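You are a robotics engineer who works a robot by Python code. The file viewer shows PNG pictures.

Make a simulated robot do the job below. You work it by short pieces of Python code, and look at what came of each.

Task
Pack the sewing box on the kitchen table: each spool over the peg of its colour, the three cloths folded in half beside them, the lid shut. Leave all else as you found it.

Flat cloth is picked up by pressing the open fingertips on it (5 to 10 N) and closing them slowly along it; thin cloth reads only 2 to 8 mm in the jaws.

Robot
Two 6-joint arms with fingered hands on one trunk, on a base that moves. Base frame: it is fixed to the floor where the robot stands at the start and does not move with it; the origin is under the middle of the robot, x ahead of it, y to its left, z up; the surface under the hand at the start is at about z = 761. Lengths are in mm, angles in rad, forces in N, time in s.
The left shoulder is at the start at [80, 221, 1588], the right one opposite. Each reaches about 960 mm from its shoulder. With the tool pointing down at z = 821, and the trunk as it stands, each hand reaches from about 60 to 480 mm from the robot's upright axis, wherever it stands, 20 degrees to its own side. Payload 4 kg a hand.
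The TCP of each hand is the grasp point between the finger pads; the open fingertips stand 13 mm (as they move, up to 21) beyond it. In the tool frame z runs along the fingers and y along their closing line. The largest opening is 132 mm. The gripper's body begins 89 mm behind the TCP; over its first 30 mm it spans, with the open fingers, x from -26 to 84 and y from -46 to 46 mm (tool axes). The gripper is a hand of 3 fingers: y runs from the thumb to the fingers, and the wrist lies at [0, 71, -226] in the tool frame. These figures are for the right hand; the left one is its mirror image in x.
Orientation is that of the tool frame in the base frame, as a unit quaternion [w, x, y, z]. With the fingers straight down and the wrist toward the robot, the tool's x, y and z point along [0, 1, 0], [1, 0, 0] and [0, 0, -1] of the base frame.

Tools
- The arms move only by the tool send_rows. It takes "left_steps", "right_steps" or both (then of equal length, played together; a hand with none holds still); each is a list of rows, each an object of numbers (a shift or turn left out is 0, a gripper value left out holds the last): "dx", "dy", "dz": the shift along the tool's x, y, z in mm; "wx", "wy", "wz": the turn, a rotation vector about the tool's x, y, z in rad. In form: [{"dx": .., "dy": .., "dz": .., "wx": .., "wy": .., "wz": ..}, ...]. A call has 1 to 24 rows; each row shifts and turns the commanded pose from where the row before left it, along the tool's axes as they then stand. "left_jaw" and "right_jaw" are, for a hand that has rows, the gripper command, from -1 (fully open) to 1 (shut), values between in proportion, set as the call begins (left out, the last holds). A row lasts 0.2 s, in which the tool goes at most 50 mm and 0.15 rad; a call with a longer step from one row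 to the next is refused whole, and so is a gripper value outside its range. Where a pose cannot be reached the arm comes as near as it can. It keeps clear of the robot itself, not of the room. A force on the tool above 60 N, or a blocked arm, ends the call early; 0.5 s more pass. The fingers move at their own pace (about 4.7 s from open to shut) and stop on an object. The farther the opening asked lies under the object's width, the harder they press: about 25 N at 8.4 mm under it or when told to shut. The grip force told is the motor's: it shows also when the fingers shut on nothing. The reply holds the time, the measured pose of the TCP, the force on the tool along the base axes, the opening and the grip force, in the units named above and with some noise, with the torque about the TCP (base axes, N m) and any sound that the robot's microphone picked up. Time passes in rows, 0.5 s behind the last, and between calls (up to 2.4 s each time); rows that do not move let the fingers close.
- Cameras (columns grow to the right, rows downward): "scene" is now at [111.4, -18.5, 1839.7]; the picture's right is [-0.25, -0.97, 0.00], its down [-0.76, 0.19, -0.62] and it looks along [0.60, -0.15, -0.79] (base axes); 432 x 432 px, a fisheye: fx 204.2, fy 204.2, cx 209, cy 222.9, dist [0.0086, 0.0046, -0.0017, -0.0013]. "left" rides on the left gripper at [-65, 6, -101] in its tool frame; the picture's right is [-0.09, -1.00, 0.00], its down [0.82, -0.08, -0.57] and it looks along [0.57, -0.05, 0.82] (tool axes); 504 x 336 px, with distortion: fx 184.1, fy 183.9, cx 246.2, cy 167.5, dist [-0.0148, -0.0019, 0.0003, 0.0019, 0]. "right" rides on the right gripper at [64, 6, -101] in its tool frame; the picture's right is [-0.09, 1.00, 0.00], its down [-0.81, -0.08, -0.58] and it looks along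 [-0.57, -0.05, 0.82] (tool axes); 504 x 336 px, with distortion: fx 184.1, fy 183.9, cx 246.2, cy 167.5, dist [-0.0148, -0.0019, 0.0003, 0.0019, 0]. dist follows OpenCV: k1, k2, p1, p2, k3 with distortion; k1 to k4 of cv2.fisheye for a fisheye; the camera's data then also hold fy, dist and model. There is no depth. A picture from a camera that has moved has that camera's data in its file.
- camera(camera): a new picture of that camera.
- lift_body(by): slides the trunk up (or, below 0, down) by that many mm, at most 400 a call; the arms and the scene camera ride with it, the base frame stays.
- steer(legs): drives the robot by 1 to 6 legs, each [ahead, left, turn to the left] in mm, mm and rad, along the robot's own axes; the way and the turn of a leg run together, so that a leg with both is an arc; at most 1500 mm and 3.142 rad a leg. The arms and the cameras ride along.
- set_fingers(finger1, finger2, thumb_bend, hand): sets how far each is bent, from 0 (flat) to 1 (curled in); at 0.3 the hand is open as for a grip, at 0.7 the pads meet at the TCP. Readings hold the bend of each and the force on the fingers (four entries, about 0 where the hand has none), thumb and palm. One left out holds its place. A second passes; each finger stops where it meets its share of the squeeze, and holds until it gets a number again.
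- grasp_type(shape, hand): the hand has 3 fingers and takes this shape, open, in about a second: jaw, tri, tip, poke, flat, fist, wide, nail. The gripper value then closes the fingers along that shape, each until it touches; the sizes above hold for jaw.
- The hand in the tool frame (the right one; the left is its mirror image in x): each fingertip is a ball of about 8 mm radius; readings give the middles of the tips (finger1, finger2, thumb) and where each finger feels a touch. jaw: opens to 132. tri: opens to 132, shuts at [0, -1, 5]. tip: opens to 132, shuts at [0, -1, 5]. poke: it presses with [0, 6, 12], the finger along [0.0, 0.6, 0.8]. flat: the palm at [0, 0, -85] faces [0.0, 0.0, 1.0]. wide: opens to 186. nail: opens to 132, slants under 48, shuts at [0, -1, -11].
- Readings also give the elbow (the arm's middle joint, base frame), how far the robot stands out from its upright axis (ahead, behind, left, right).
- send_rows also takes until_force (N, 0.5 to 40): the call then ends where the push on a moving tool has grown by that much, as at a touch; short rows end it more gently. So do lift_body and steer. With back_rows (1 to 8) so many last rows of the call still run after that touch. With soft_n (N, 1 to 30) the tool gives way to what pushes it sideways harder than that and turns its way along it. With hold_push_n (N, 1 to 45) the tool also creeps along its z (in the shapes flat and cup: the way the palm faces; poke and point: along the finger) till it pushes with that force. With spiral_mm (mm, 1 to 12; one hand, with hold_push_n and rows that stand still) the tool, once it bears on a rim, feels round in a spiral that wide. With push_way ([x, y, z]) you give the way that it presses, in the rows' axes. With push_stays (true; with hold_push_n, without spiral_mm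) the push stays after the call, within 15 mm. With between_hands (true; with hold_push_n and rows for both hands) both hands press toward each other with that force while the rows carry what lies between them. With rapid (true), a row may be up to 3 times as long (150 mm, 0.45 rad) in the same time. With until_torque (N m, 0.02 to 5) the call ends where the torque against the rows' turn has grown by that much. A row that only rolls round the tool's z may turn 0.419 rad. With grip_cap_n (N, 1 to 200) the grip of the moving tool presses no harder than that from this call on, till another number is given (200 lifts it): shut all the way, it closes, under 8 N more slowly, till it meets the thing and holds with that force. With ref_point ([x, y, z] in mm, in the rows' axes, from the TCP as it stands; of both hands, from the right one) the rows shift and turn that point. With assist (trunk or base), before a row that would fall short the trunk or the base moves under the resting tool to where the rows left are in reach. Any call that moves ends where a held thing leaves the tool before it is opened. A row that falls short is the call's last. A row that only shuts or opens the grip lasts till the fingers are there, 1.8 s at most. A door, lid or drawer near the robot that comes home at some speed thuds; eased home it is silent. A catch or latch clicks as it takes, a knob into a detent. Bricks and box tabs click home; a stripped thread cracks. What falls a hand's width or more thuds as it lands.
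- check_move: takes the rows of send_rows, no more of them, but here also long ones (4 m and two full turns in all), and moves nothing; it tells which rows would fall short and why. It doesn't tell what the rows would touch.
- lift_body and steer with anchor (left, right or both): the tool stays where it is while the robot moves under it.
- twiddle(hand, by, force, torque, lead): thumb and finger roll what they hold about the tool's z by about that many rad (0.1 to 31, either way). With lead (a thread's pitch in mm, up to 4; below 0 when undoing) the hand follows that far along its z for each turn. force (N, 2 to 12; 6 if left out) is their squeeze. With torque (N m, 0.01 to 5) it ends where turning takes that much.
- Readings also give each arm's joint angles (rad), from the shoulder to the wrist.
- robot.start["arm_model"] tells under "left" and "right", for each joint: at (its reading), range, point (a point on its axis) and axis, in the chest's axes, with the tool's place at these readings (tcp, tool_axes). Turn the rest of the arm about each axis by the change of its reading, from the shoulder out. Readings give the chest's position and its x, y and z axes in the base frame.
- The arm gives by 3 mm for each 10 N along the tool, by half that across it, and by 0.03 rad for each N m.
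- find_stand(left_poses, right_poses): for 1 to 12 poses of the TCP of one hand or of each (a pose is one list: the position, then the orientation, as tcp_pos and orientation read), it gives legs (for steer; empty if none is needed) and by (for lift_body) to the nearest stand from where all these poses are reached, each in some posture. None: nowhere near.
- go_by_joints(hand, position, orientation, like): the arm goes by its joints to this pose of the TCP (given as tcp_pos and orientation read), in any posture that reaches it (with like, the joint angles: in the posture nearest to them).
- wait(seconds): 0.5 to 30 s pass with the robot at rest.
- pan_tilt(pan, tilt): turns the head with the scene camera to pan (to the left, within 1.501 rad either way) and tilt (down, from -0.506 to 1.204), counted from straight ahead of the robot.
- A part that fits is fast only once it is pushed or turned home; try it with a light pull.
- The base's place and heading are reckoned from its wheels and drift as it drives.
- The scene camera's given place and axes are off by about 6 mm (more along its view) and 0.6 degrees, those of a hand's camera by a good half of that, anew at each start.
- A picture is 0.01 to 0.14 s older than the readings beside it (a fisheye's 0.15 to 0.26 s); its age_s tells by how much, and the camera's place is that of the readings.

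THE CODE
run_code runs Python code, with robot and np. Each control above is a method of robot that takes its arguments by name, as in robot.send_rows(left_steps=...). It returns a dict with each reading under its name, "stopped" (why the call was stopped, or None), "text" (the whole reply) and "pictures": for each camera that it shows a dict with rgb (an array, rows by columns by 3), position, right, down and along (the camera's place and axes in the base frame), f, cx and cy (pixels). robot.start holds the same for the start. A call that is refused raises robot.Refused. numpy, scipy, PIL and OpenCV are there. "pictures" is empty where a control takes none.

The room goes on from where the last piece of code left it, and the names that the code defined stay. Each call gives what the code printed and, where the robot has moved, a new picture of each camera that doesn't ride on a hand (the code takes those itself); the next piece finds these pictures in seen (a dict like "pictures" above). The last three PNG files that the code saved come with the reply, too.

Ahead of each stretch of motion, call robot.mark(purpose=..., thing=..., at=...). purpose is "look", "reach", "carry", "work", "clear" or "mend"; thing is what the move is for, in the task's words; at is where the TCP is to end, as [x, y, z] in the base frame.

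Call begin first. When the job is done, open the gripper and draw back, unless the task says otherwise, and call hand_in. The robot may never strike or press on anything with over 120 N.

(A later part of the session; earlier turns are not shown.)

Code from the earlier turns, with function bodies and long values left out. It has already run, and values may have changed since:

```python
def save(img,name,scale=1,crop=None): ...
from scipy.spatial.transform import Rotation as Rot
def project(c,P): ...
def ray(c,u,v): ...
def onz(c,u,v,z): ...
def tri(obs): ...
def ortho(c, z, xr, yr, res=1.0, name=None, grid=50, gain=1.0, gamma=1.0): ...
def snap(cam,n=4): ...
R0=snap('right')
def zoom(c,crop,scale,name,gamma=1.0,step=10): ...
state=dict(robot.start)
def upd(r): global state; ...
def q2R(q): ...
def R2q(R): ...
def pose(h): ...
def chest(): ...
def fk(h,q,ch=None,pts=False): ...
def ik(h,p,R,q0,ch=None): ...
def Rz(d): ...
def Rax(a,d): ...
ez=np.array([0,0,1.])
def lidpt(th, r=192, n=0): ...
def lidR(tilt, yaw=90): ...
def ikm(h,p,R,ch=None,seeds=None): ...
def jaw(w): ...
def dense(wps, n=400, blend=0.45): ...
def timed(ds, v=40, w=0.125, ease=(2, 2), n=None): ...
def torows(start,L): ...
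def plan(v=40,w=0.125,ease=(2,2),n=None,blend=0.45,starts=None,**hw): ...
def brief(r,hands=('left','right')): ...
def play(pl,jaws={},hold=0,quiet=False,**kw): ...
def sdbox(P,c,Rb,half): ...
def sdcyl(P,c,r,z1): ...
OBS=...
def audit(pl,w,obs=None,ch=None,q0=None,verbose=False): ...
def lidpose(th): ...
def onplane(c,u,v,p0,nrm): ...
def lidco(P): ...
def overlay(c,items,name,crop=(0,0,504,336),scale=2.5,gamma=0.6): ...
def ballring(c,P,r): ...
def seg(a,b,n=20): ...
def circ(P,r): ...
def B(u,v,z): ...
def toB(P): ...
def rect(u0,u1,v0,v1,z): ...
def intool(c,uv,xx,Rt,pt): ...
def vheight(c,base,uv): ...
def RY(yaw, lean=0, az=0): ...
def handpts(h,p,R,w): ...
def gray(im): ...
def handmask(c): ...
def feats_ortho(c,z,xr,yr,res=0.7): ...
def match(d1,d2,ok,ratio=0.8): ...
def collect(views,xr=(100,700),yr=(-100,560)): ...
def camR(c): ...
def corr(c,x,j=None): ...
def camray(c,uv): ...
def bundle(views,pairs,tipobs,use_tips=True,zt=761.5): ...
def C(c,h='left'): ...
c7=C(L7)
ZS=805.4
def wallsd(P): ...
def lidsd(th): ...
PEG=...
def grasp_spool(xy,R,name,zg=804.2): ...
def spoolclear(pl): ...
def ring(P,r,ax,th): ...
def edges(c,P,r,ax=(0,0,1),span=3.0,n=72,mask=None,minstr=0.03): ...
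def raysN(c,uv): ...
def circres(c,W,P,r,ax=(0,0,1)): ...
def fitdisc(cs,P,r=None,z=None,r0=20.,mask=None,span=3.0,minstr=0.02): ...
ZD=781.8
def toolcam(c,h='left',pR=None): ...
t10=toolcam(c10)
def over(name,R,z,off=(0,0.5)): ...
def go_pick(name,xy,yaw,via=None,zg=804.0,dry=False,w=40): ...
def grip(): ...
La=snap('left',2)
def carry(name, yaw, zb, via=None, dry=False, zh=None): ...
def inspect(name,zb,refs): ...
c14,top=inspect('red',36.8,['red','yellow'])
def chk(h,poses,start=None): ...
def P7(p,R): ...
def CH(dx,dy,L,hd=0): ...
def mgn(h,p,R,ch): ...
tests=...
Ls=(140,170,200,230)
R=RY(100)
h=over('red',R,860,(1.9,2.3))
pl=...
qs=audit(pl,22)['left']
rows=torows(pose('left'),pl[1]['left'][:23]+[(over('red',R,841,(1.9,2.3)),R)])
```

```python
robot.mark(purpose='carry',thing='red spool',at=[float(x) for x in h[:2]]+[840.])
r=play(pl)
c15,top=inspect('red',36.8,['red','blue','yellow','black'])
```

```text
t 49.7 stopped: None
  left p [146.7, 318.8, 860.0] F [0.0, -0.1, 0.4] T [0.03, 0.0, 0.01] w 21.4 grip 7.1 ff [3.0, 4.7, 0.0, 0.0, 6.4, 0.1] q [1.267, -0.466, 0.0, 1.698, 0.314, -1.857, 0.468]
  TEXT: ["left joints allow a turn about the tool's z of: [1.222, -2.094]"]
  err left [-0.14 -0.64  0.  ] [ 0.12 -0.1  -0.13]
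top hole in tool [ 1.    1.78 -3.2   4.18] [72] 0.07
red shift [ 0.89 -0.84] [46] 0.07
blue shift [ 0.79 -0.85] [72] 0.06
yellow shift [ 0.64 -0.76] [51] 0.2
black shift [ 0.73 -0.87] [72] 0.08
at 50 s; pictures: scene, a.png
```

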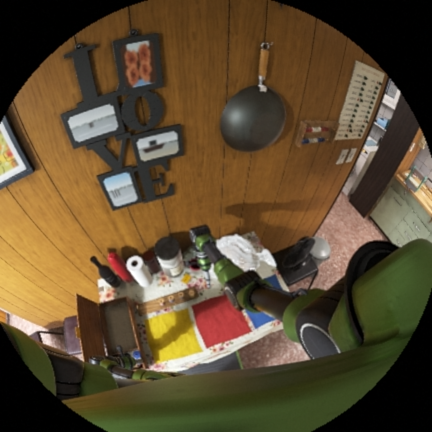

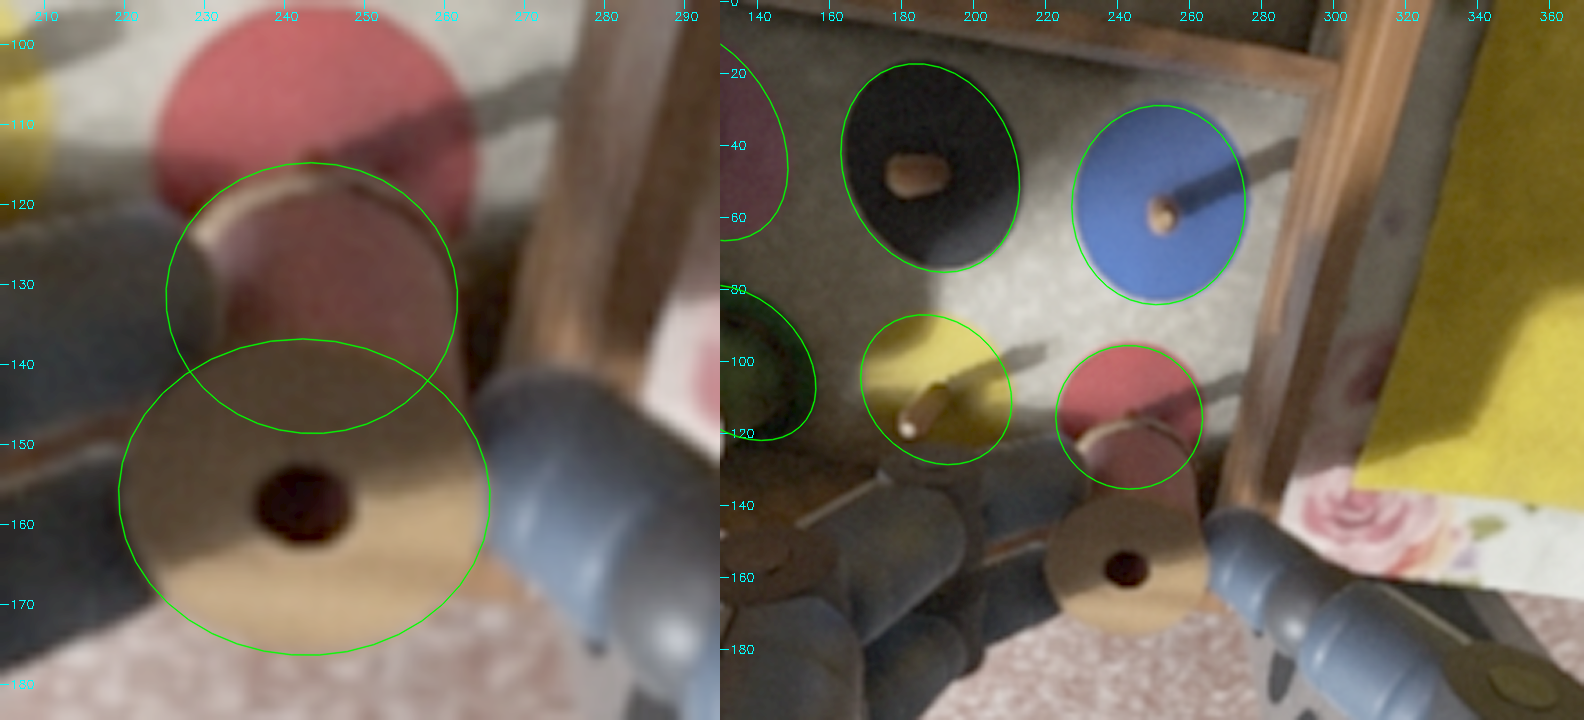

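```python
def seat(name,top,shift,z,wrel=32,tiltoff=(0.4,0),tf=4):
    p,R=pose('left');Rv=RY(np.degrees(np.arctan2(R[1,1],R[0,1])))
    hole=p+R@np.array([top[0]+tiltoff[0],top[1]+tiltoff[1],top[2]+40])
    tgt=np.r_[PEG[name][:2]+shift,0]-Rv@np.array([top[0]+tiltoff[0],top[1]+tiltoff[1],0]);tgt[2]=z
    print('misalignment',hole[:2]-PEG[name][:2]-shift)
    robot.mark(purpose='carry',thing=name+' spool',at=[float(x) for x in tgt])
    r=play(plan(left=[(np.r_[tgt[:2],p[2]-3],Rv),(tgt,Rv)],v=4.8,ease=(0,0),blend=0.2),until_force=tf)
    if r['stopped']: return r
    robot.mark(purpose='clear',thing=name+' spool',at=[float(x) for x in tgt])
    r=upd(robot.send_rows(left_steps=[dict(dx=0.)],left_jaw=jaw(wrel)));brief(r,['left'])
    c=C(snap('left',2));P=np.r_[PEG[name][:2]+shift,ZD]
    overlay(c,[(circ(P+ez*40,15.2),(0,255,0)),(circ(P+ez*40,4),(0,255,0))],'a.png',(140,20,350,200),5.5,0.55)
    return r
r=seat('red',top,np.array([0.85,-0.85]),841.5)
```

```text
misalignment [-0.34 -0.13]
t 51.2 stopped: None
  left p [147.4, 319.6, 841.5] F [-0.1, -0.2, 0.7] T [0.06, -0.01, 0.01] w 21.4 grip 6.9 ff [2.7, 4.4, 0.1, 0.1, 5.9, 0.0] q [1.264, -0.436, 0.0, 1.62, 0.312, -1.817, 0.457]
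  TEXT: ["left joints allow a turn about the tool's z of: [1.571, -2.094]"]
  err left [0.29 0.59 0.  ] [-0.47  0.07 -0.  ]
t 52.5 stopped: None
  left p [147.4, 319.7, 841.7] F [-0.1, 0.9, 1.1] T [0.07, -0.01, 0.02] w 32.2 grip 0.0 ff [0.0, 0.1, 0.0, 0.0, 1.0, 0.0] q [1.264, -0.436, 0.0, 1.62, 0.312, -1.817, 0.457]
  TEXT: ["left joints allow a turn about the tool's z of: [1.571, -2.094]"]
at 53 s; pictures: scene, a.png
```

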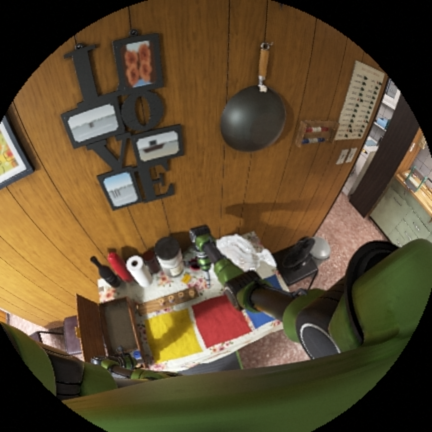

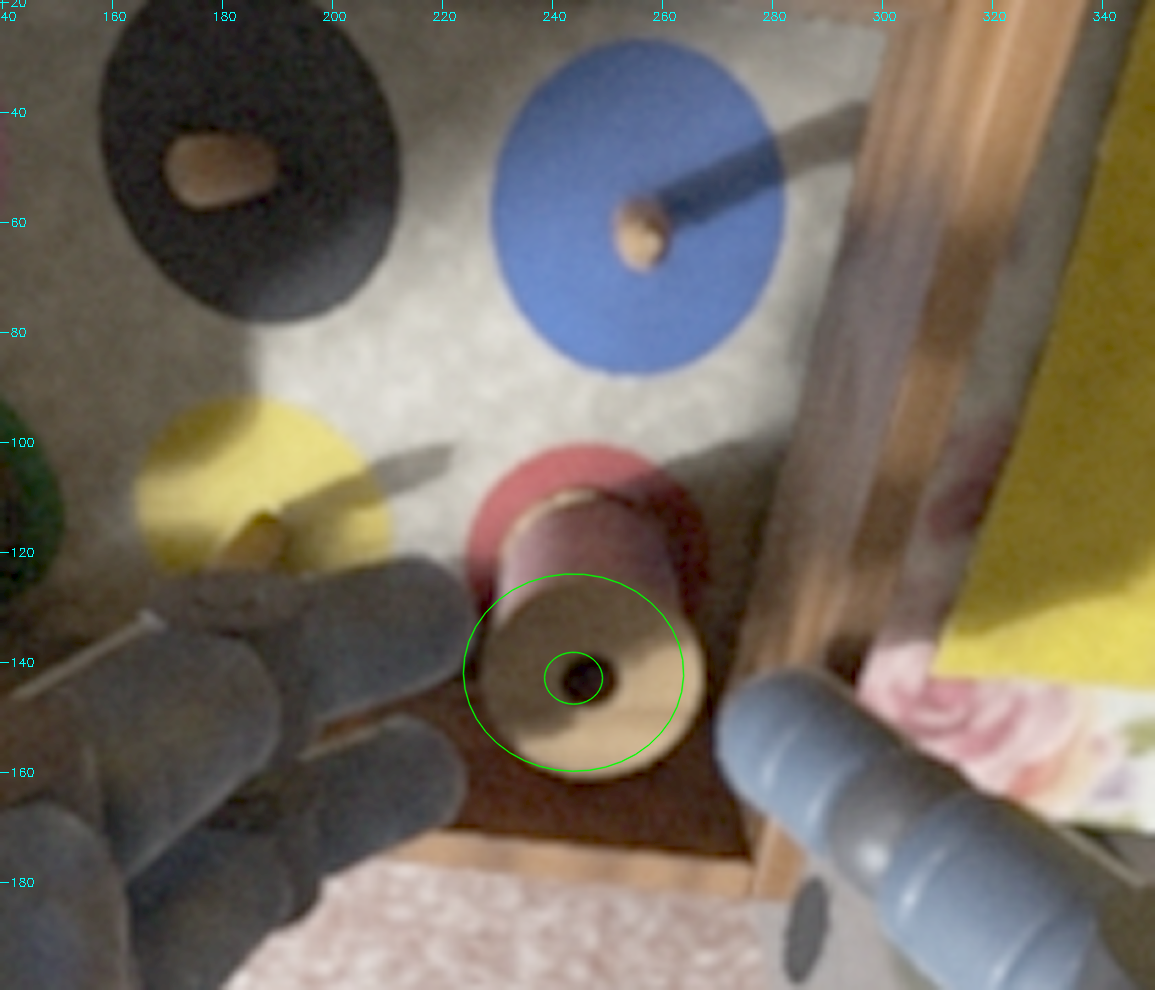

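```python
c16=C(snap('left',3))
for n in('blue','black','red'):
    y,k,e=fitdisc([c16],PEG[n]+[1,-2,0],z=ZD,r=20.8,span=3);print(n,'shift',y[:2]-PEG[n][:2],k,e)
print(fitdisc([c16],np.r_[PEG['red'][:2]+[1,-3],821.8],r=15.2,span=3))
ca=C(La)
print('blue spool',onz(ca,72,143,ZS),fitdisc([ca],onz(ca,72,143,ZS),z=ZS,r=15.2))
print(onz(c7,41,172.5,ZS),onz(c7,77,177.7,ZS),onz(c7,4,166.5,ZS))
print('yellow spool',onz(R0,183,16,ZS))
print('c14',onz(c14,79.5,241.5,ZS),onz(c14,45.5,235.5,ZS),onz(c14,9,228,ZS))
```

```text
blue shift [ 1.43 -2.52] [72] 0.07
black shift [ 1.02 -2.61] [72] 0.06
red shift [ 1.71 -2.88] [46] 0.09
(array([145.61, 317.98, 822.15,  15.2 ]), [66], 0.12)
blue spool [465.87  98.16 805.4 ] (array([466.4,  98.1, 805.4,  15.2]), [53], 0.18)
[462.41  98.4  805.4 ] [454.91 152.1  805.4 ] [468.89  43.66 805.4 ]
yellow spool [470.78 -19.02 805.4 ]
c14 [459.61 100.37 805.4 ] [459.65  46.01 805.4 ] [457.31 -10.2  805.4 ]
at 53 s; pictures: none, as the robot has not moved
```

```python
for n in PEG: PEG[n]=PEG[n]+np.array([0.8,-1.9,0])
def reachok(pl):
    st,T=pl;N=len(next(iter(T.values())));idx=np.unique(np.linspace(0,N-1,min(N,24)).round().astype(int))
    r=robot.check_move(**{h+'_steps':torows(st[h],[T[h][i] for i in idx]) for h in T})
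    ok='every row is in reach' in r['text'] and 'fall short' not in r['text']
    if not ok: print(r['text'])
    return ok
def go_pick(name,xy,yaw,via=None,zg=804.5,dry=False,w=40,extra=None):
    p,R=pose('left');Rg=RY(yaw);g=np.r_[xy,zg]-Rg[:,1]*0.5
    Rm=(Rot.from_matrix(R)*Rot.from_rotvec(Rot.from_matrix(R.T@Rg).as_rotvec()*0.08)).as_matrix()
    up=np.r_[p[:2]+(g[:2]-p[:2])*0.02,872]
    wps=[(up,Rm)]+(via or [])+[(np.r_[g[:2],862],Rg),(g,Rg)]
    pl=plan(left=wps,v=42,w=0.13,ease=(2,4),blend=0.3,**(extra or {}))
    obs=dict(OBS);obs.pop('spools')
    audit(pl,lambda i:32 if i<1 else w,obs)
    if not reachok(pl) or dry: return None
    robot.mark(purpose='reach',thing=name+' spool',at=[float(x) for x in g])
    return play(pl,jaws={'left':jaw(w)})
r=go_pick('purple',(458.6,152.2),58)
if r and not r['stopped']:
    La=snap('left',2);grip();zb=float(pose('left')[0][2]-(ZS-40));print('zb',zb)
    Lb=snap('left',2)
    zoom(La,(0,0,504,336),2.6,'a.png',0.8,20)
    zoom(Lb,(160,80,340,220),6,'b.png',0.8)
```

```text
left rows 13 margin 0.15 err 0.0 dq 0.25 end q [-0.02  0.29  0.    0.74  0.59 -1.46  0.83] {'table': (30, 12, 0), 'towel': (42, 12, 25), 'walls': (15, 0, 10)}
left hand would fall short: row 3, 4, 5, 6, 7, 8, 9, 10 (row 3: the arm would meet the robot's body; short by 22.0 mm and 0.052 rad; another posture of the arm reaches the last pose; with assist the robot looks for a place from which the rows are in reach)
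left fingertips at the last pose, as now bent (base frame): [[481.0, 165.0, 798.0], [460.0, 178.0, 798.0], [445.0, 130.0, 799.0]]
at 53 s; pictures: scene
```

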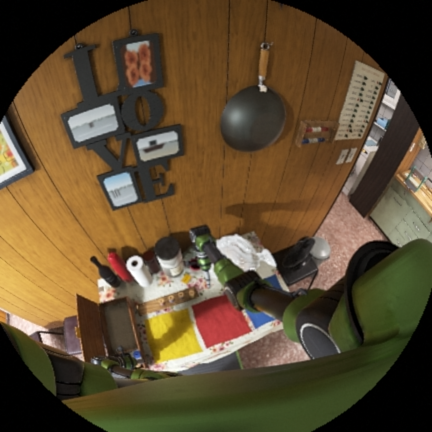

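```python
def pick(name,xy,yaw,via):
    global La,Lb,zb
    r=go_pick(name,xy,yaw,via=via)
    if r and not r['stopped']:
        La=snap('left',2);grip();zb=float(pose('left')[0][2]-(ZS-40));print('zb',zb)
        Lb=snap('left',2)
        zoom(La,(0,0,504,336),2.6,'a.png',0.8,20)
        zoom(Lb,(160,80,340,220),6,'b.png',0.8)
    return r
r=pick('purple',(458.6,152.2),58,[(np.array([300,335,872.]),RY(88))])
```

```text
left rows 14 margin 0.13 err 0.0 dq 0.17 end q [-0.02  0.29  0.    0.74  0.59 -1.46  0.83] {'table': (30, 13, 0), 'towel': (42, 13, 25), 'walls': (15, 0, 10)}
t 55.8 stopped: None
  left p [458.7, 152.5, 803.6] F [0.0, -0.2, 0.2] T [0.03, 0.0, 0.01] w 39.7 grip 0.0 ff [0.0, 0.1, 0.1, 0.0, 0.0, 0.0] q [-0.024, 0.267, 0.0, 0.777, 0.586, -1.461, 0.848]
  TEXT: ["left joints allow a turn about the tool's z of: [4.189, -1.745]"]
  err left [ 0.36  0.72 -0.9 ] [ 0.3  -0.2   0.31]
t 57.7 stopped: None
  left p [458.6, 152.6, 803.7] F [-0.3, -0.3, 0.3] T [0.06, -0.04, 0.01] w 21.7 grip 8.1 ff [4.8, 2.9, 0.0, 0.0, 6.6, 0.0] q [-0.024, 0.267, 0.0, 0.777, 0.586, -1.461, 0.848]
  TEXT: ["left joints allow a turn about the tool's z of: [4.189, -1.745]"]
zb 38.30000000000007
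at 58 s; pictures: scene, a.png, b.png
```

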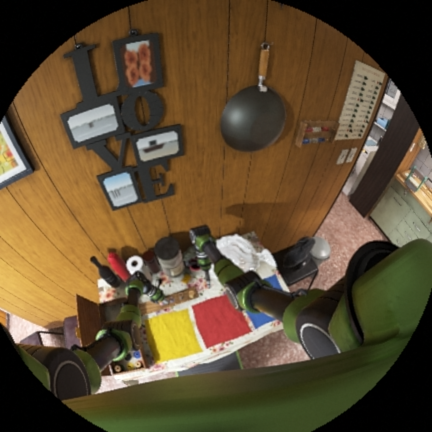

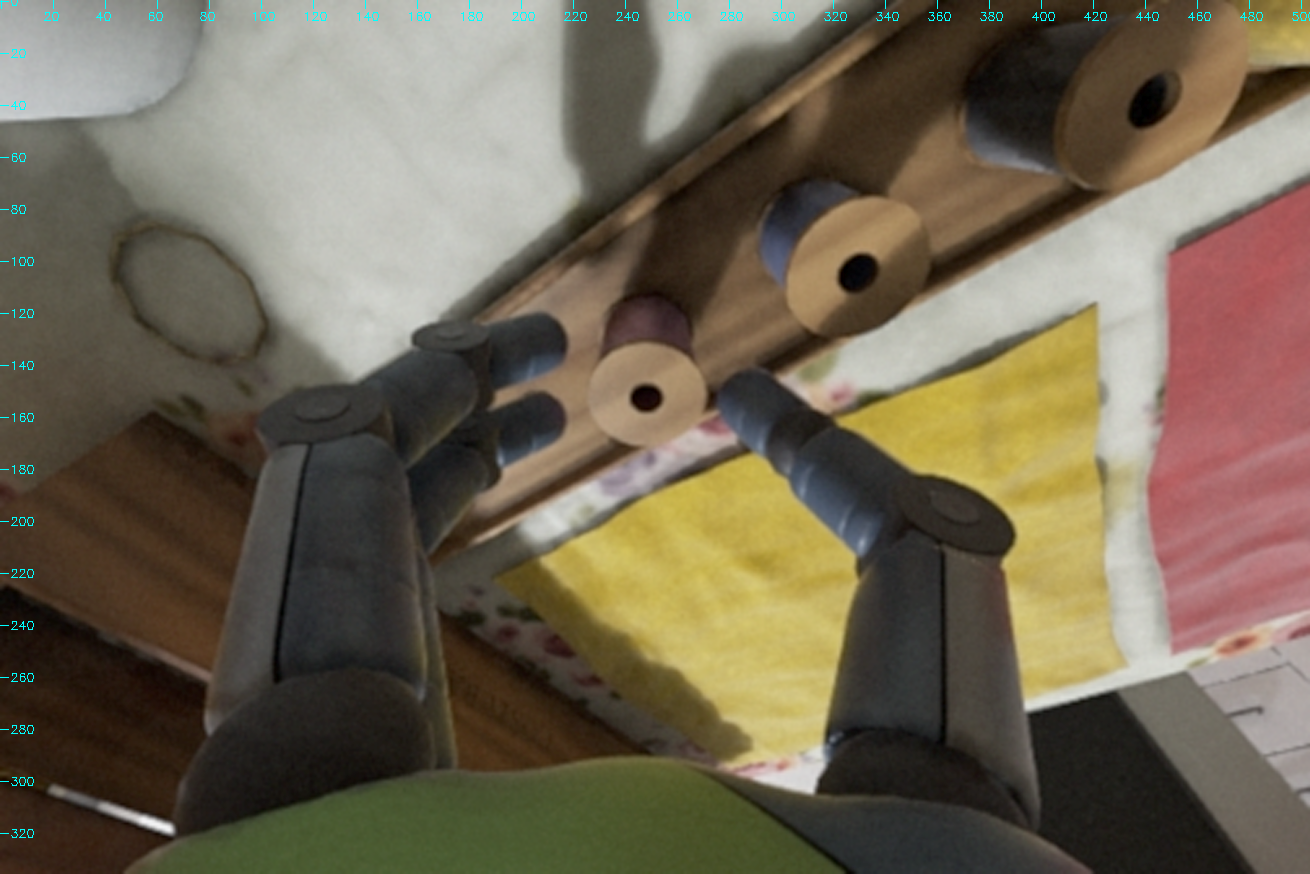

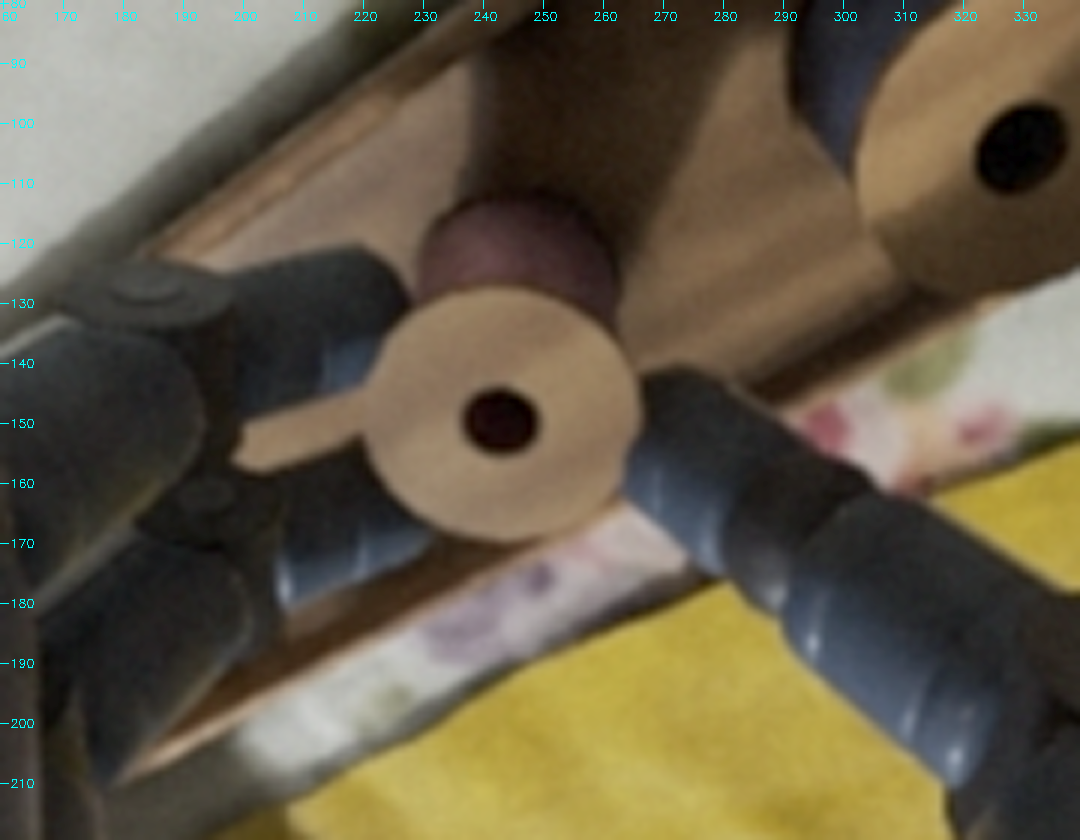

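```python
ca=C(La)
S4=fitdisc([ca],onz(ca,329.3,104,ZS),z=ZS,r0=4.1,span=2.5);S5=fitdisc([ca],onz(ca,443.5,37.5,ZS),z=ZS,r0=4.1,span=2.5);S3=fitdisc([ca],onz(ca,248.3,152.3,ZS),z=ZS,r0=4.1,span=2.5)
print(S3,S4,S5)
def carry(name,yaw,zb,via=None,dry=False,off=(0,1.0),zc=880):
    p,R=pose('left');Rp=RY(yaw);h=over(name,Rp,822+zb,off)
    wps=[(np.r_[p[:2]+(h[:2]-p[:2])*0.02,zc-6],R)]+(via or [])+[(np.r_[h[:2],zc],Rp),(h,Rp)]
    pl=plan(left=wps,v=40,w=0.12,ease=(2,4),blend=0.3)
    obs=dict(OBS);obs.pop('spools');audit(pl,22,obs);print(spoolclear(pl))
    if not reachok((pl[0],{'left':pl[1]['left']+[(np.r_[h[:2],822],Rp)]})) or dry: return None
    robot.mark(purpose='carry',thing=name+' spool',at=[float(x) for x in h[:2]]+[822.])
    return play(pl)
def bottomfit(t,top):
    # outline of the lower flange, seen past the thread
    P=top+[0,0,40]
    m=lambda u:u[1]<project(t,P)[0][1]-7 and u[0]>235
    x,k,e=fitdisc([t],P,r=15.2,z=P[2],mask=m,span=2.5);return x,k,e
r=carry('purple',4,zb,via=[(np.array([300,320,884.]),RY(35,4,20))],off=(-3,2))
if r: 
    c17,top=inspect('purple',zb,['black','blue','yellow'])
```

```text
(array([460.4 , 149.94, 805.4 ,   4.1 ]), [72], 0.06) (array([467.85,  95.81, 805.4 ,   4.2 ]), [72], 0.05) (array([475.2 ,  40.82, 805.4 ,   4.34]), [72], 0.05)
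left rows 15 margin 0.00 err 3.9 dq 0.23 end q [ 0.9  -0.21  0.    1.51 -0.51 -1.79 -0.82] {'table': (43, 0, 0), 'towel': (49, 0, 25), 'lid': (21, 14, 0), 'walls': (25, 14, 0)}
[154, 151, 133, 101, 70, 40, 16, 15, 27, 43, 40, 39, 23, 14, 14]
left hand would fall short: row 9 (row 9: joint 5 at its end (1 is at the shoulder); short by 40.0 mm and 0.105 rad; another posture of the arm reaches the last pose; with assist the robot looks for a place from which the rows are in reach)
left fingertips at the last pose, as now bent (base frame): [[205.0, 426.0, 817.0], [199.0, 449.0, 818.0], [165.0, 435.0, 818.0]]
at 58 s; pictures: scene
```

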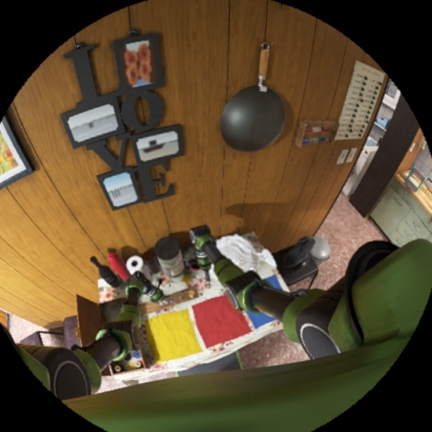

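```python
print(state['robot x, y, heading'],state['chest position'],state['chest axes'])
r=carry('purple',4,zb,via=[(np.array([365,245,880.]),RY(42,11,10)),(np.array([270,345,880.]),RY(22,11,25))],off=(-3,2),zc=876)
if r: 
    c17,top=inspect('purple',zb,['black','blue','yellow'])
    print('bottom',bottomfit(toolcam(c17),top))
    t=toolcam(c15,pR=(np.array([146.7,318.8,860.0]),RY(100)));print('ref red',bottomfit(t,onz(t,242.5,157.7,-3.2)),onz(t,242.5,157.7,-3.2))
    print('ref green',bottomfit(t10,onz(t10,246,154.7,-1.6)),onz(t10,246,154.7,-1.6))
```

```text
[1.4, 0.5, 0.002] [4.2, 0.4, 1587.4] [[1.0, 0.0, -0.0027], [0.0, 1.0, -0.0002], [0.0027, 0.0002, 1.0]]
left rows 15 margin 0.12 err 0.0 dq 0.22 end q [ 0.9  -0.21  0.    1.51 -0.51 -1.79 -0.82] {'table': (42, 0, 0), 'towel': (49, 0, 25), 'lid': (21, 14, 0), 'walls': (25, 14, 0)}
[153, 151, 134, 105, 75, 47, 20, 11, 18, 42, 35, 36, 24, 14, 14]
t 61.3 stopped: None
  left p [183.4, 436.3, 860.8] F [0.5, -0.3, 0.1] T [0.05, 0.07, 0.02] w 20.8 grip 10.0 ff [7.0, 3.3, 0.0, 0.0, 9.1, 0.1] q [0.906, -0.209, 0.0, 1.517, -0.511, -1.789, -0.827]
  TEXT: ["left joints allow a turn about the tool's z of: [1.396, -4.014]"]
  err left [0.75 0.54 0.5 ] [-0.09  0.24 -0.19]
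top hole in tool [-4.29  2.54 -1.7   4.27] [72] 0.07
black shift [-0.51 -0.66] [72] 0.07
blue shift [0. 0.] [0] 0.0
yellow shift [-0.57 -1.22] [50] 0.23
bottom (array([-3.37,  1.5 , 38.3 , 15.2 ]), [12], 0.08)
ref red (array([ 2.09,  1.62, 36.8 , 15.2 ]), [7], 0.17) [ 0.77  1.78 -3.2 ]
ref green (array([ 0.02, -0.31, 38.4 , 15.2 ]), [12], 0.19) [-0.65  0.39 -1.6 ]
at 61 s; pictures: scene, a.png
```

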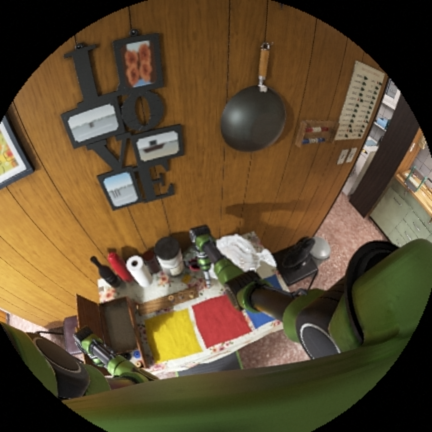

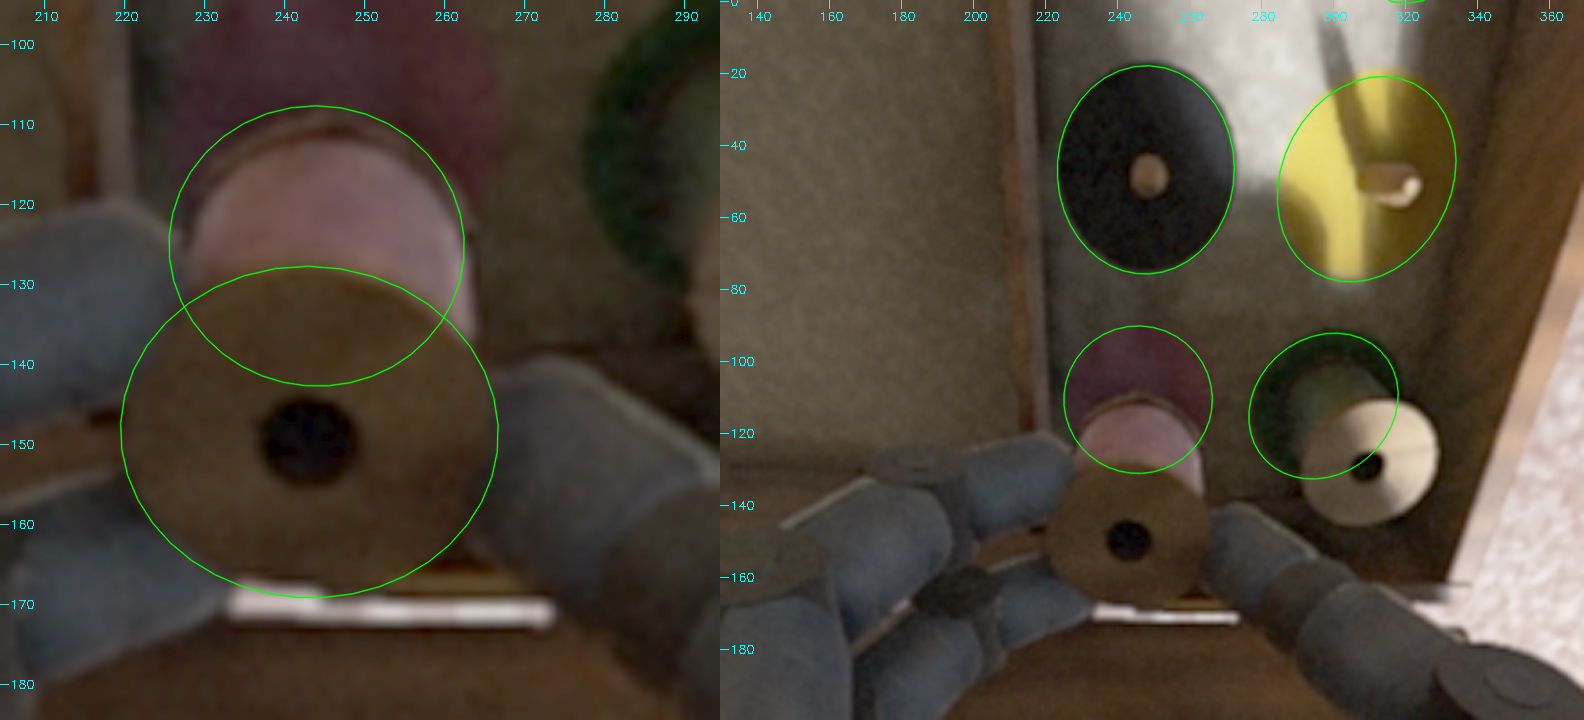

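```python
r=seat('purple',top,np.array([-0.5,-0.7]),824,tiltoff=(0.3,-0.5))
```

```text
misalignment [1.19 0.18]
t 63.6 stopped: None
  left p [182.1, 436.5, 824.3] F [-0.4, -0.4, 0.5] T [0.08, -0.08, 0.0] w 20.5 grip 10.2 ff [7.4, 2.9, 0.0, 0.0, 9.0, 0.1] q [0.909, -0.168, 0.0, 1.363, -0.504, -1.688, -0.775]
  TEXT: ["left joints allow a turn about the tool's z of: [1.745, -4.014]"]
  err left [0.05 0.44 0.3 ] [-0.09  0.24  0.  ]
t 64.7 stopped: None
  left p [182.5, 436.3, 824.2] F [-0.1, -0.6, 0.6] T [0.09, -0.03, -0.02] w 32.5 grip 0.0 ff [0.0, 0.1, 0.1, 0.0, 0.0, 0.0] q [0.908, -0.168, 0.0, 1.361, -0.504, -1.689, -0.773]
  TEXT: ["left joints allow a turn about the tool's z of: [1.745, -4.014]"]
at 65 s; pictures: scene, a.png
```

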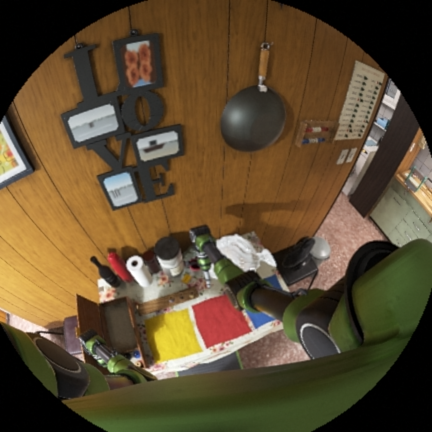

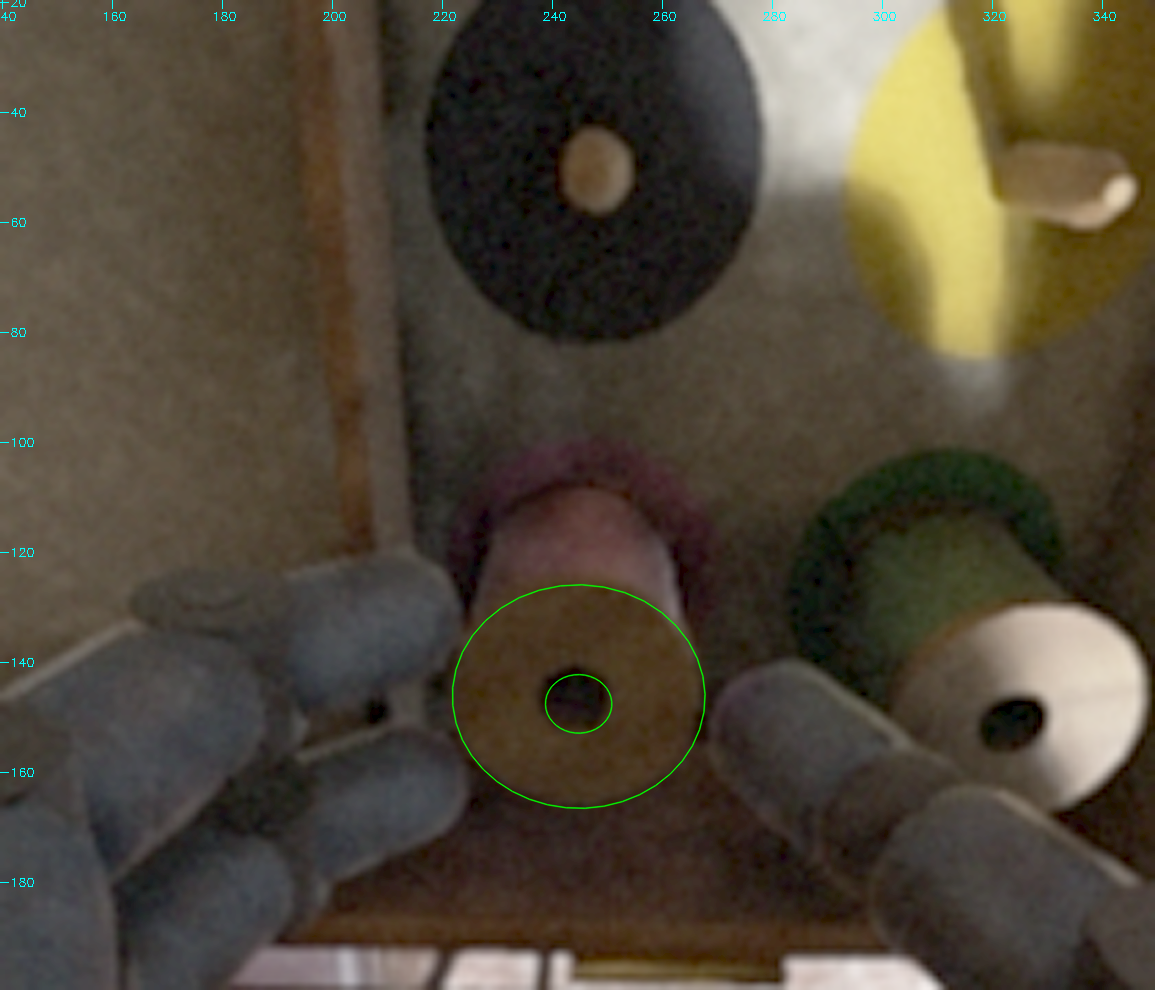

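```python
for n in PEG: PEG[n]=PEG[n]+np.array([-0.2,-0.5,0])
def merge(a,b):
    st={**a[0],**b[0]};T={**a[1],**b[1]};N=max(len(v) for v in T.values())
    return st,{h:list(v)+[v[-1]]*(N-len(v)) for h,v in T.items()}
def pickplan(xy,yaw,via,zg=804.5):
    p,R=pose('left');Rg=RY(yaw);g=np.r_[xy,zg]-Rg[:,1]*0.5
    up=np.r_[p[:2]+(g[:2]-p[:2])*0.01,870]
    return plan(left=[(up,R)]+via+[(np.r_[g[:2],860],Rg),(g,Rg)],v=42,w=0.13,ease=(2,4),blend=0.3),g
def runpick(name,pl,g,jaws={}):
    global La,Lb,zb
    obs=dict(OBS);obs.pop('spools');audit(pl,{'left':40,'right':100},obs)
    if not reachok(pl): return None
    robot.mark(purpose='reach',thing=name+' spool',at=[float(x) for x in g])
    r=play(pl,jaws={'left':jaw(40),**jaws})
    if r['stopped']: return r
    La=snap('left',2);grip();zb=float(pose('left')[0][2]-(ZS-40));print('zb',zb)
    Lb=snap('left',2)
    zoom(La,(0,0,504,336),2.6,'a.png',0.8,20)
    zoom(Lb,(160,80,340,220),6,'b.png',0.8)
    return r
a,g=pickplan((467.8,95.9),62,[(np.array([275,340,868.]),RY(22,11,25)),(np.array([370,220,868.]),RY(44,9,0))])
b=plan(right=[(np.array([470,-150,925.]),RY(-30,6,0)),(np.array([400,-215,905.]),RY(-83))],v=30,w=0.125)
pl=merge(a,b)
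audit(pl,{'left':40,'right':100});print(reachok(pl))
```

```text
left rows 16 margin 0.14 err 0.0 dq 0.22 end q [-0.15  0.33  0.    0.67  0.67 -1.34  0.96] {'table': (30, 15, 0), 'spools': (-15, 15, 0), 'towel': (56, 15, 25), 'lid': (18, 0, 0), 'walls': (12, 0, 0)}
right rows 16 margin 0.00 err 2.0 dq 0.12 end q [ 0.19 -0.1   0.    1.54  0.66 -1.67  1.25] {'bag': (5, 8, 0)}
right hand would fall short: row 2 (row 2: joint 5 at its end (1 is at the shoulder); short by 11.0 mm and 0.087 rad; another posture of the arm reaches the last pose; with assist the robot looks for a place from which the rows are in reach)
left fingertips at the last pose, as now bent (base frame): [[489.0, 111.0, 800.0], [468.0, 121.0, 800.0], [456.0, 74.0, 801.0]]
right fingertips at the last pose, as now bent (base frame): [[420.0, -288.0, 901.0], [396.0, -291.0, 901.0], [390.0, -141.0, 902.0]]
False
at 65 s; pictures: scene
```

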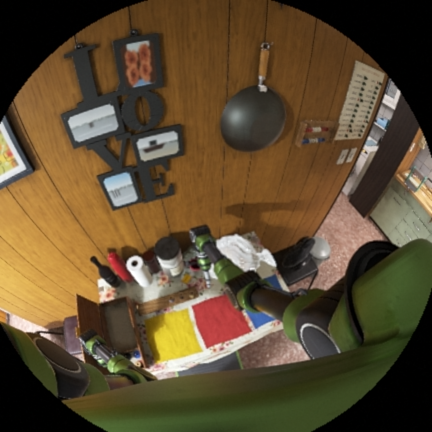

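```python
b=plan(right=[(np.array([485,-112,928.]),RY(-12,12,0)),(np.array([420,-145,925.]),RY(-50,9,0)),(np.array([385,-205,905.]),RY(-83))],v=30,w=0.125)
pl=merge(a,b)
r=runpick('blue',pl,g,{'right':jaw(50)})
R1=snap('right');zoom(R1,(0,0,504,336),2.6,'c.png',0.8,20)
R1pose=pose('right');R1tips=state['right_fingertips']
```

```text
left rows 16 margin 0.14 err 0.0 dq 0.22 end q [-0.15  0.33  0.    0.67  0.67 -1.34  0.96] {'table': (30, 15, 0), 'towel': (56, 15, 25), 'lid': (18, 0, 0), 'walls': (12, 0, 0)}
right rows 16 margin 0.00 err 0.0 dq 0.17 end q [ 0.17 -0.14  0.    1.59  0.67 -1.66  1.26] {'bag': (13, 0, 5)}
t 69.1 stopped: None
  left p [466.9, 95.3, 805.0] F [0.0, -0.3, 0.9] T [0.06, -0.01, 0.0] w 40.9 grip 0.0 ff [0.0, 0.0, 0.0, 0.1, 0.0, 0.1] q [-0.152, 0.305, 0.0, 0.723, 0.668, -1.349, 0.974]
  right p [384.2, -205.6, 906.1] F [-0.1, 1.0, -0.5] T [-0.14, 0.01, 0.0] w 50.5 grip 0.0 ff [0.0, 0.1, 0.1, 0.0, 0.0, 0.0] q [0.173, -0.15, 0.0, 1.602, 0.665, -1.669, 1.267]
  TEXT: ["left joints allow a turn about the tool's z of: [0.524, -1.571]", "right joints allow a turn about the tool's z of: [1.571, -0.698]"]
  err left [-0.67 -0.16  0.5 ] [ 0.19 -0.17  0.12]
  err right [-0.8 -0.6  1.1] [-0.02  0.34  0.11]
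t 70.7 stopped: None
  left p [466.8, 95.3, 804.9] F [-0.4, 0.0, 0.9] T [0.02, -0.08, 0.02] w 22.6 grip 7.6 ff [3.7, 2.2, 0.0, 0.1, 5.3, 0.0] q [-0.152, 0.305, 0.0, 0.723, 0.668, -1.349, 0.974]
  TEXT: ["left joints allow a turn about the tool's z of: [0.524, -1.571]"]
zb 39.5
at 71 s; pictures: scene, a.png, b.png, c.png
```

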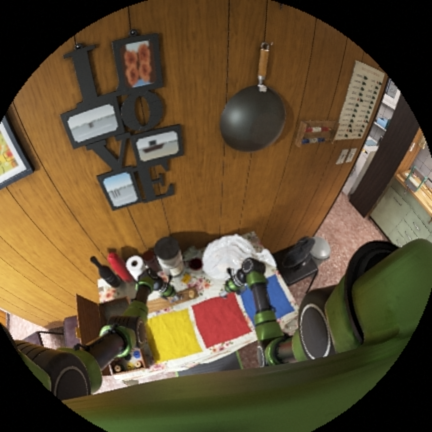

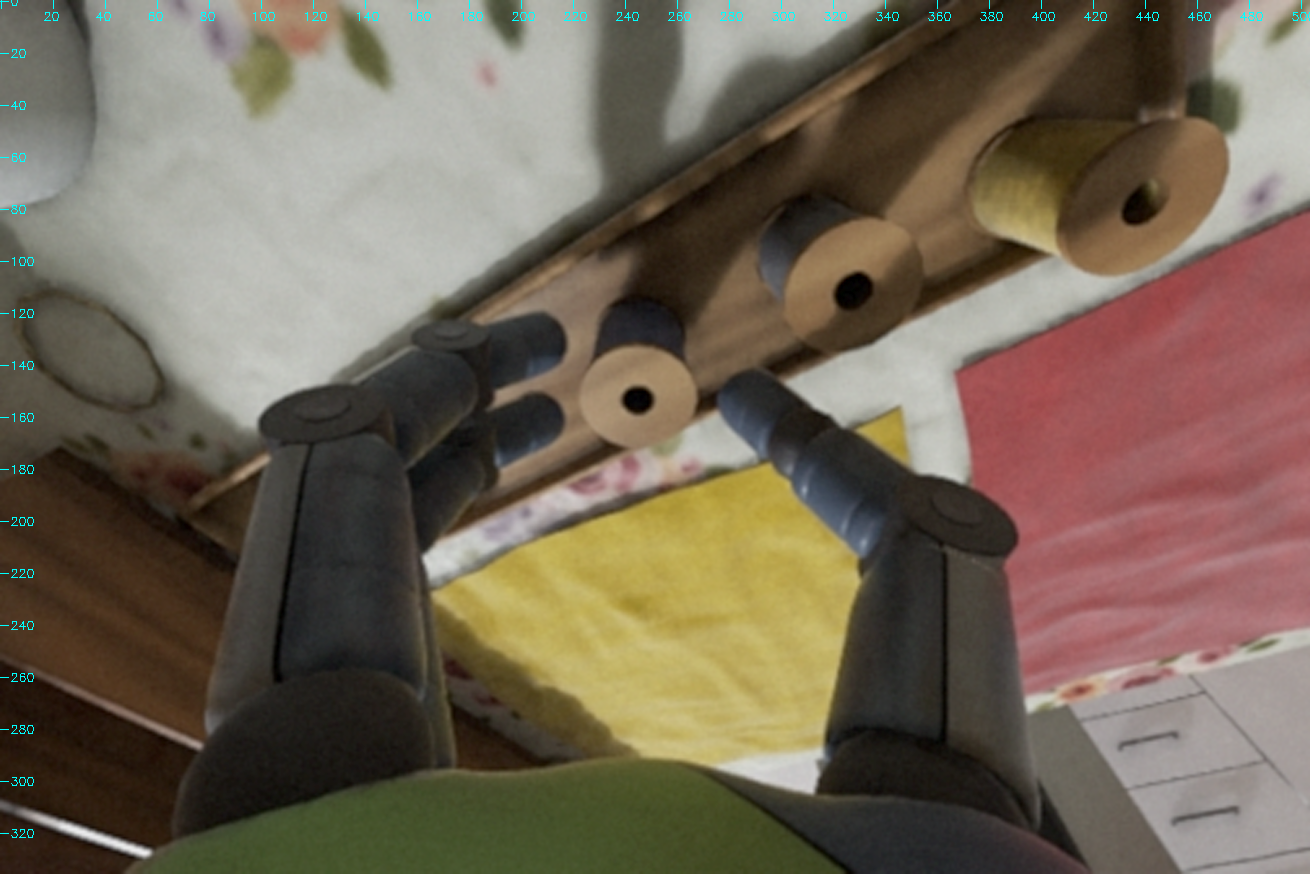

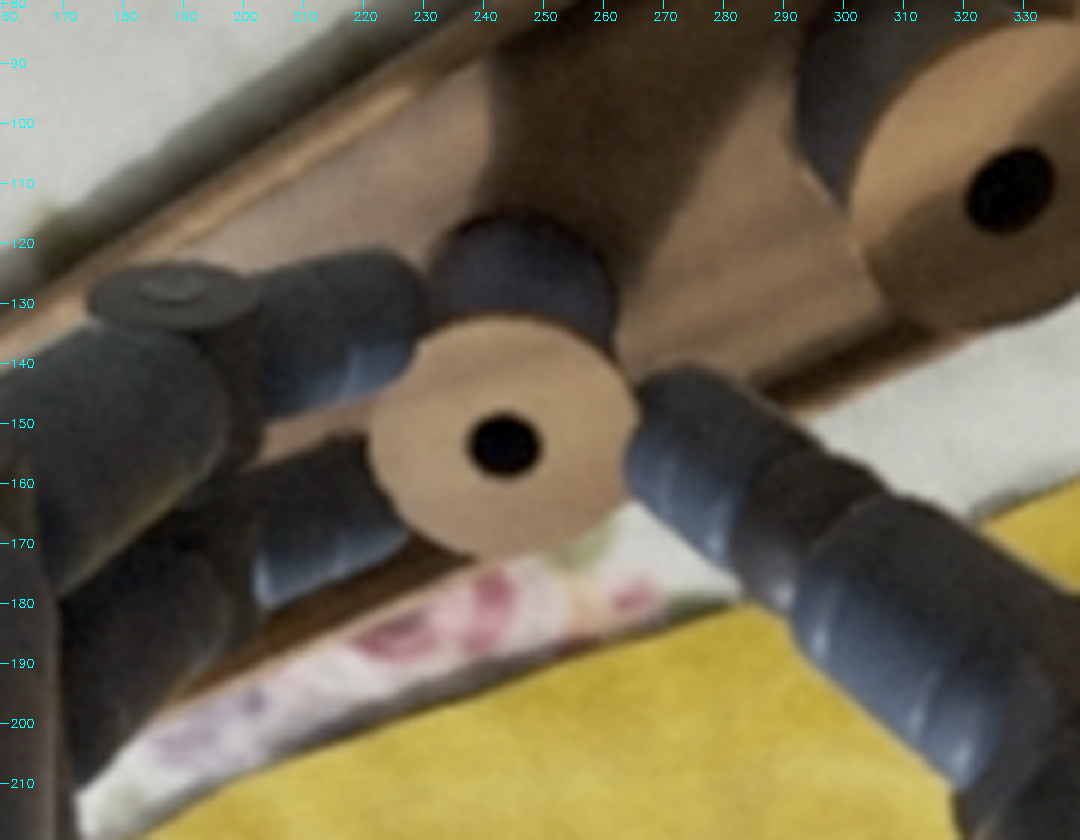

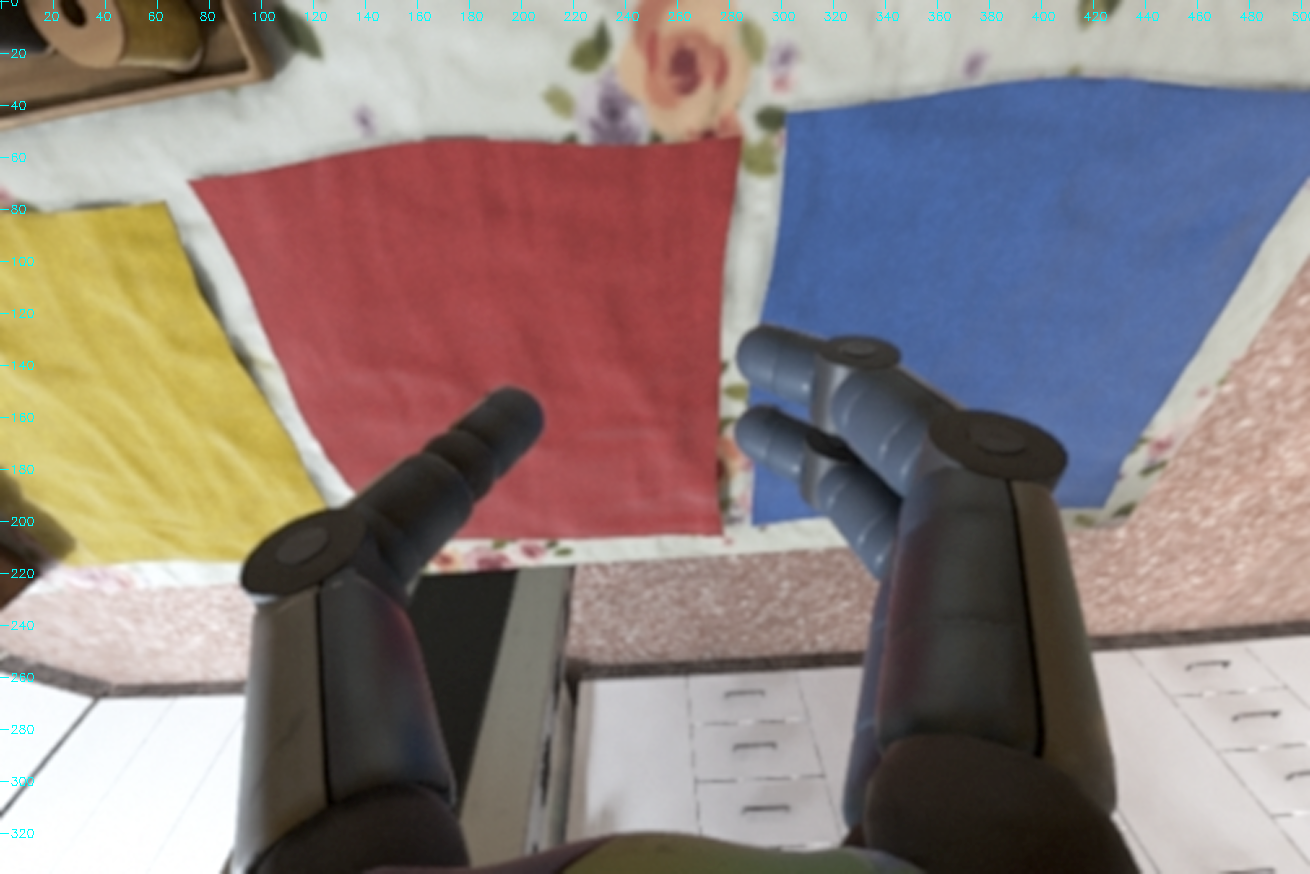

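```python
ca=C(La)
S5=fitdisc([ca],onz(ca,327.3,111,ZS),z=ZS,r0=4.1,span=2.5);S6=fitdisc([ca],onz(ca,439.5,77,ZS),z=ZS,r0=4.1,span=2.5)
print(S5,S6)
r=carry('blue',8,zb,via=[(np.array([380,205,880.]),RY(42,11,0)),(np.array([285,320,882.]),RY(18,11,20))],off=(0,1.5),zc=878)
if r: 
    c18,top=inspect('blue',zb,['blue','red'])
    print('bottom',bottomfit(toolcam(c18),top))
```

```text
(array([475.44,  40.47, 805.4 ,   4.23]), [72], 0.06) (array([471.21, -17.13, 805.4 ,   4.32]), [70], 0.05)
left rows 15 margin 0.05 err 0.0 dq 0.21 end q [ 0.55 -0.36  0.    1.63 -0.28 -1.92 -0.42] {'table': (43, 0, 0), 'walls': (24, 14, 5)}
[212, 210, 195, 164, 133, 102, 72, 42, 16, 12, 13, 14, 14, 11, 11]
t 74.3 stopped: None
  left p [196.5, 325.5, 861.0] F [0.2, -0.2, 0.2] T [0.02, 0.02, 0.01] w 22.6 grip 10.1 ff [6.4, 3.4, 0.0, 0.0, 8.7, 0.1] q [0.553, -0.361, 0.0, 1.635, -0.278, -1.918, -0.422]
  TEXT: ["left joints allow a turn about the tool's z of: [1.571, -2.967]"]
  err left [ 0.9   0.75 -0.5 ] [-0.17  0.15  0.03]
top hole in tool [-0.34  1.64 -0.5   4.15] [72] 0.06
blue shift [0.52 0.46] [49] 0.11
red shift [ 0.71 -0.14] [45] 0.2
bottom (array([ 1.05,  0.65, 39.5 , 15.2 ]), [17], 0.13)
at 74 s; pictures: scene, a.png
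```

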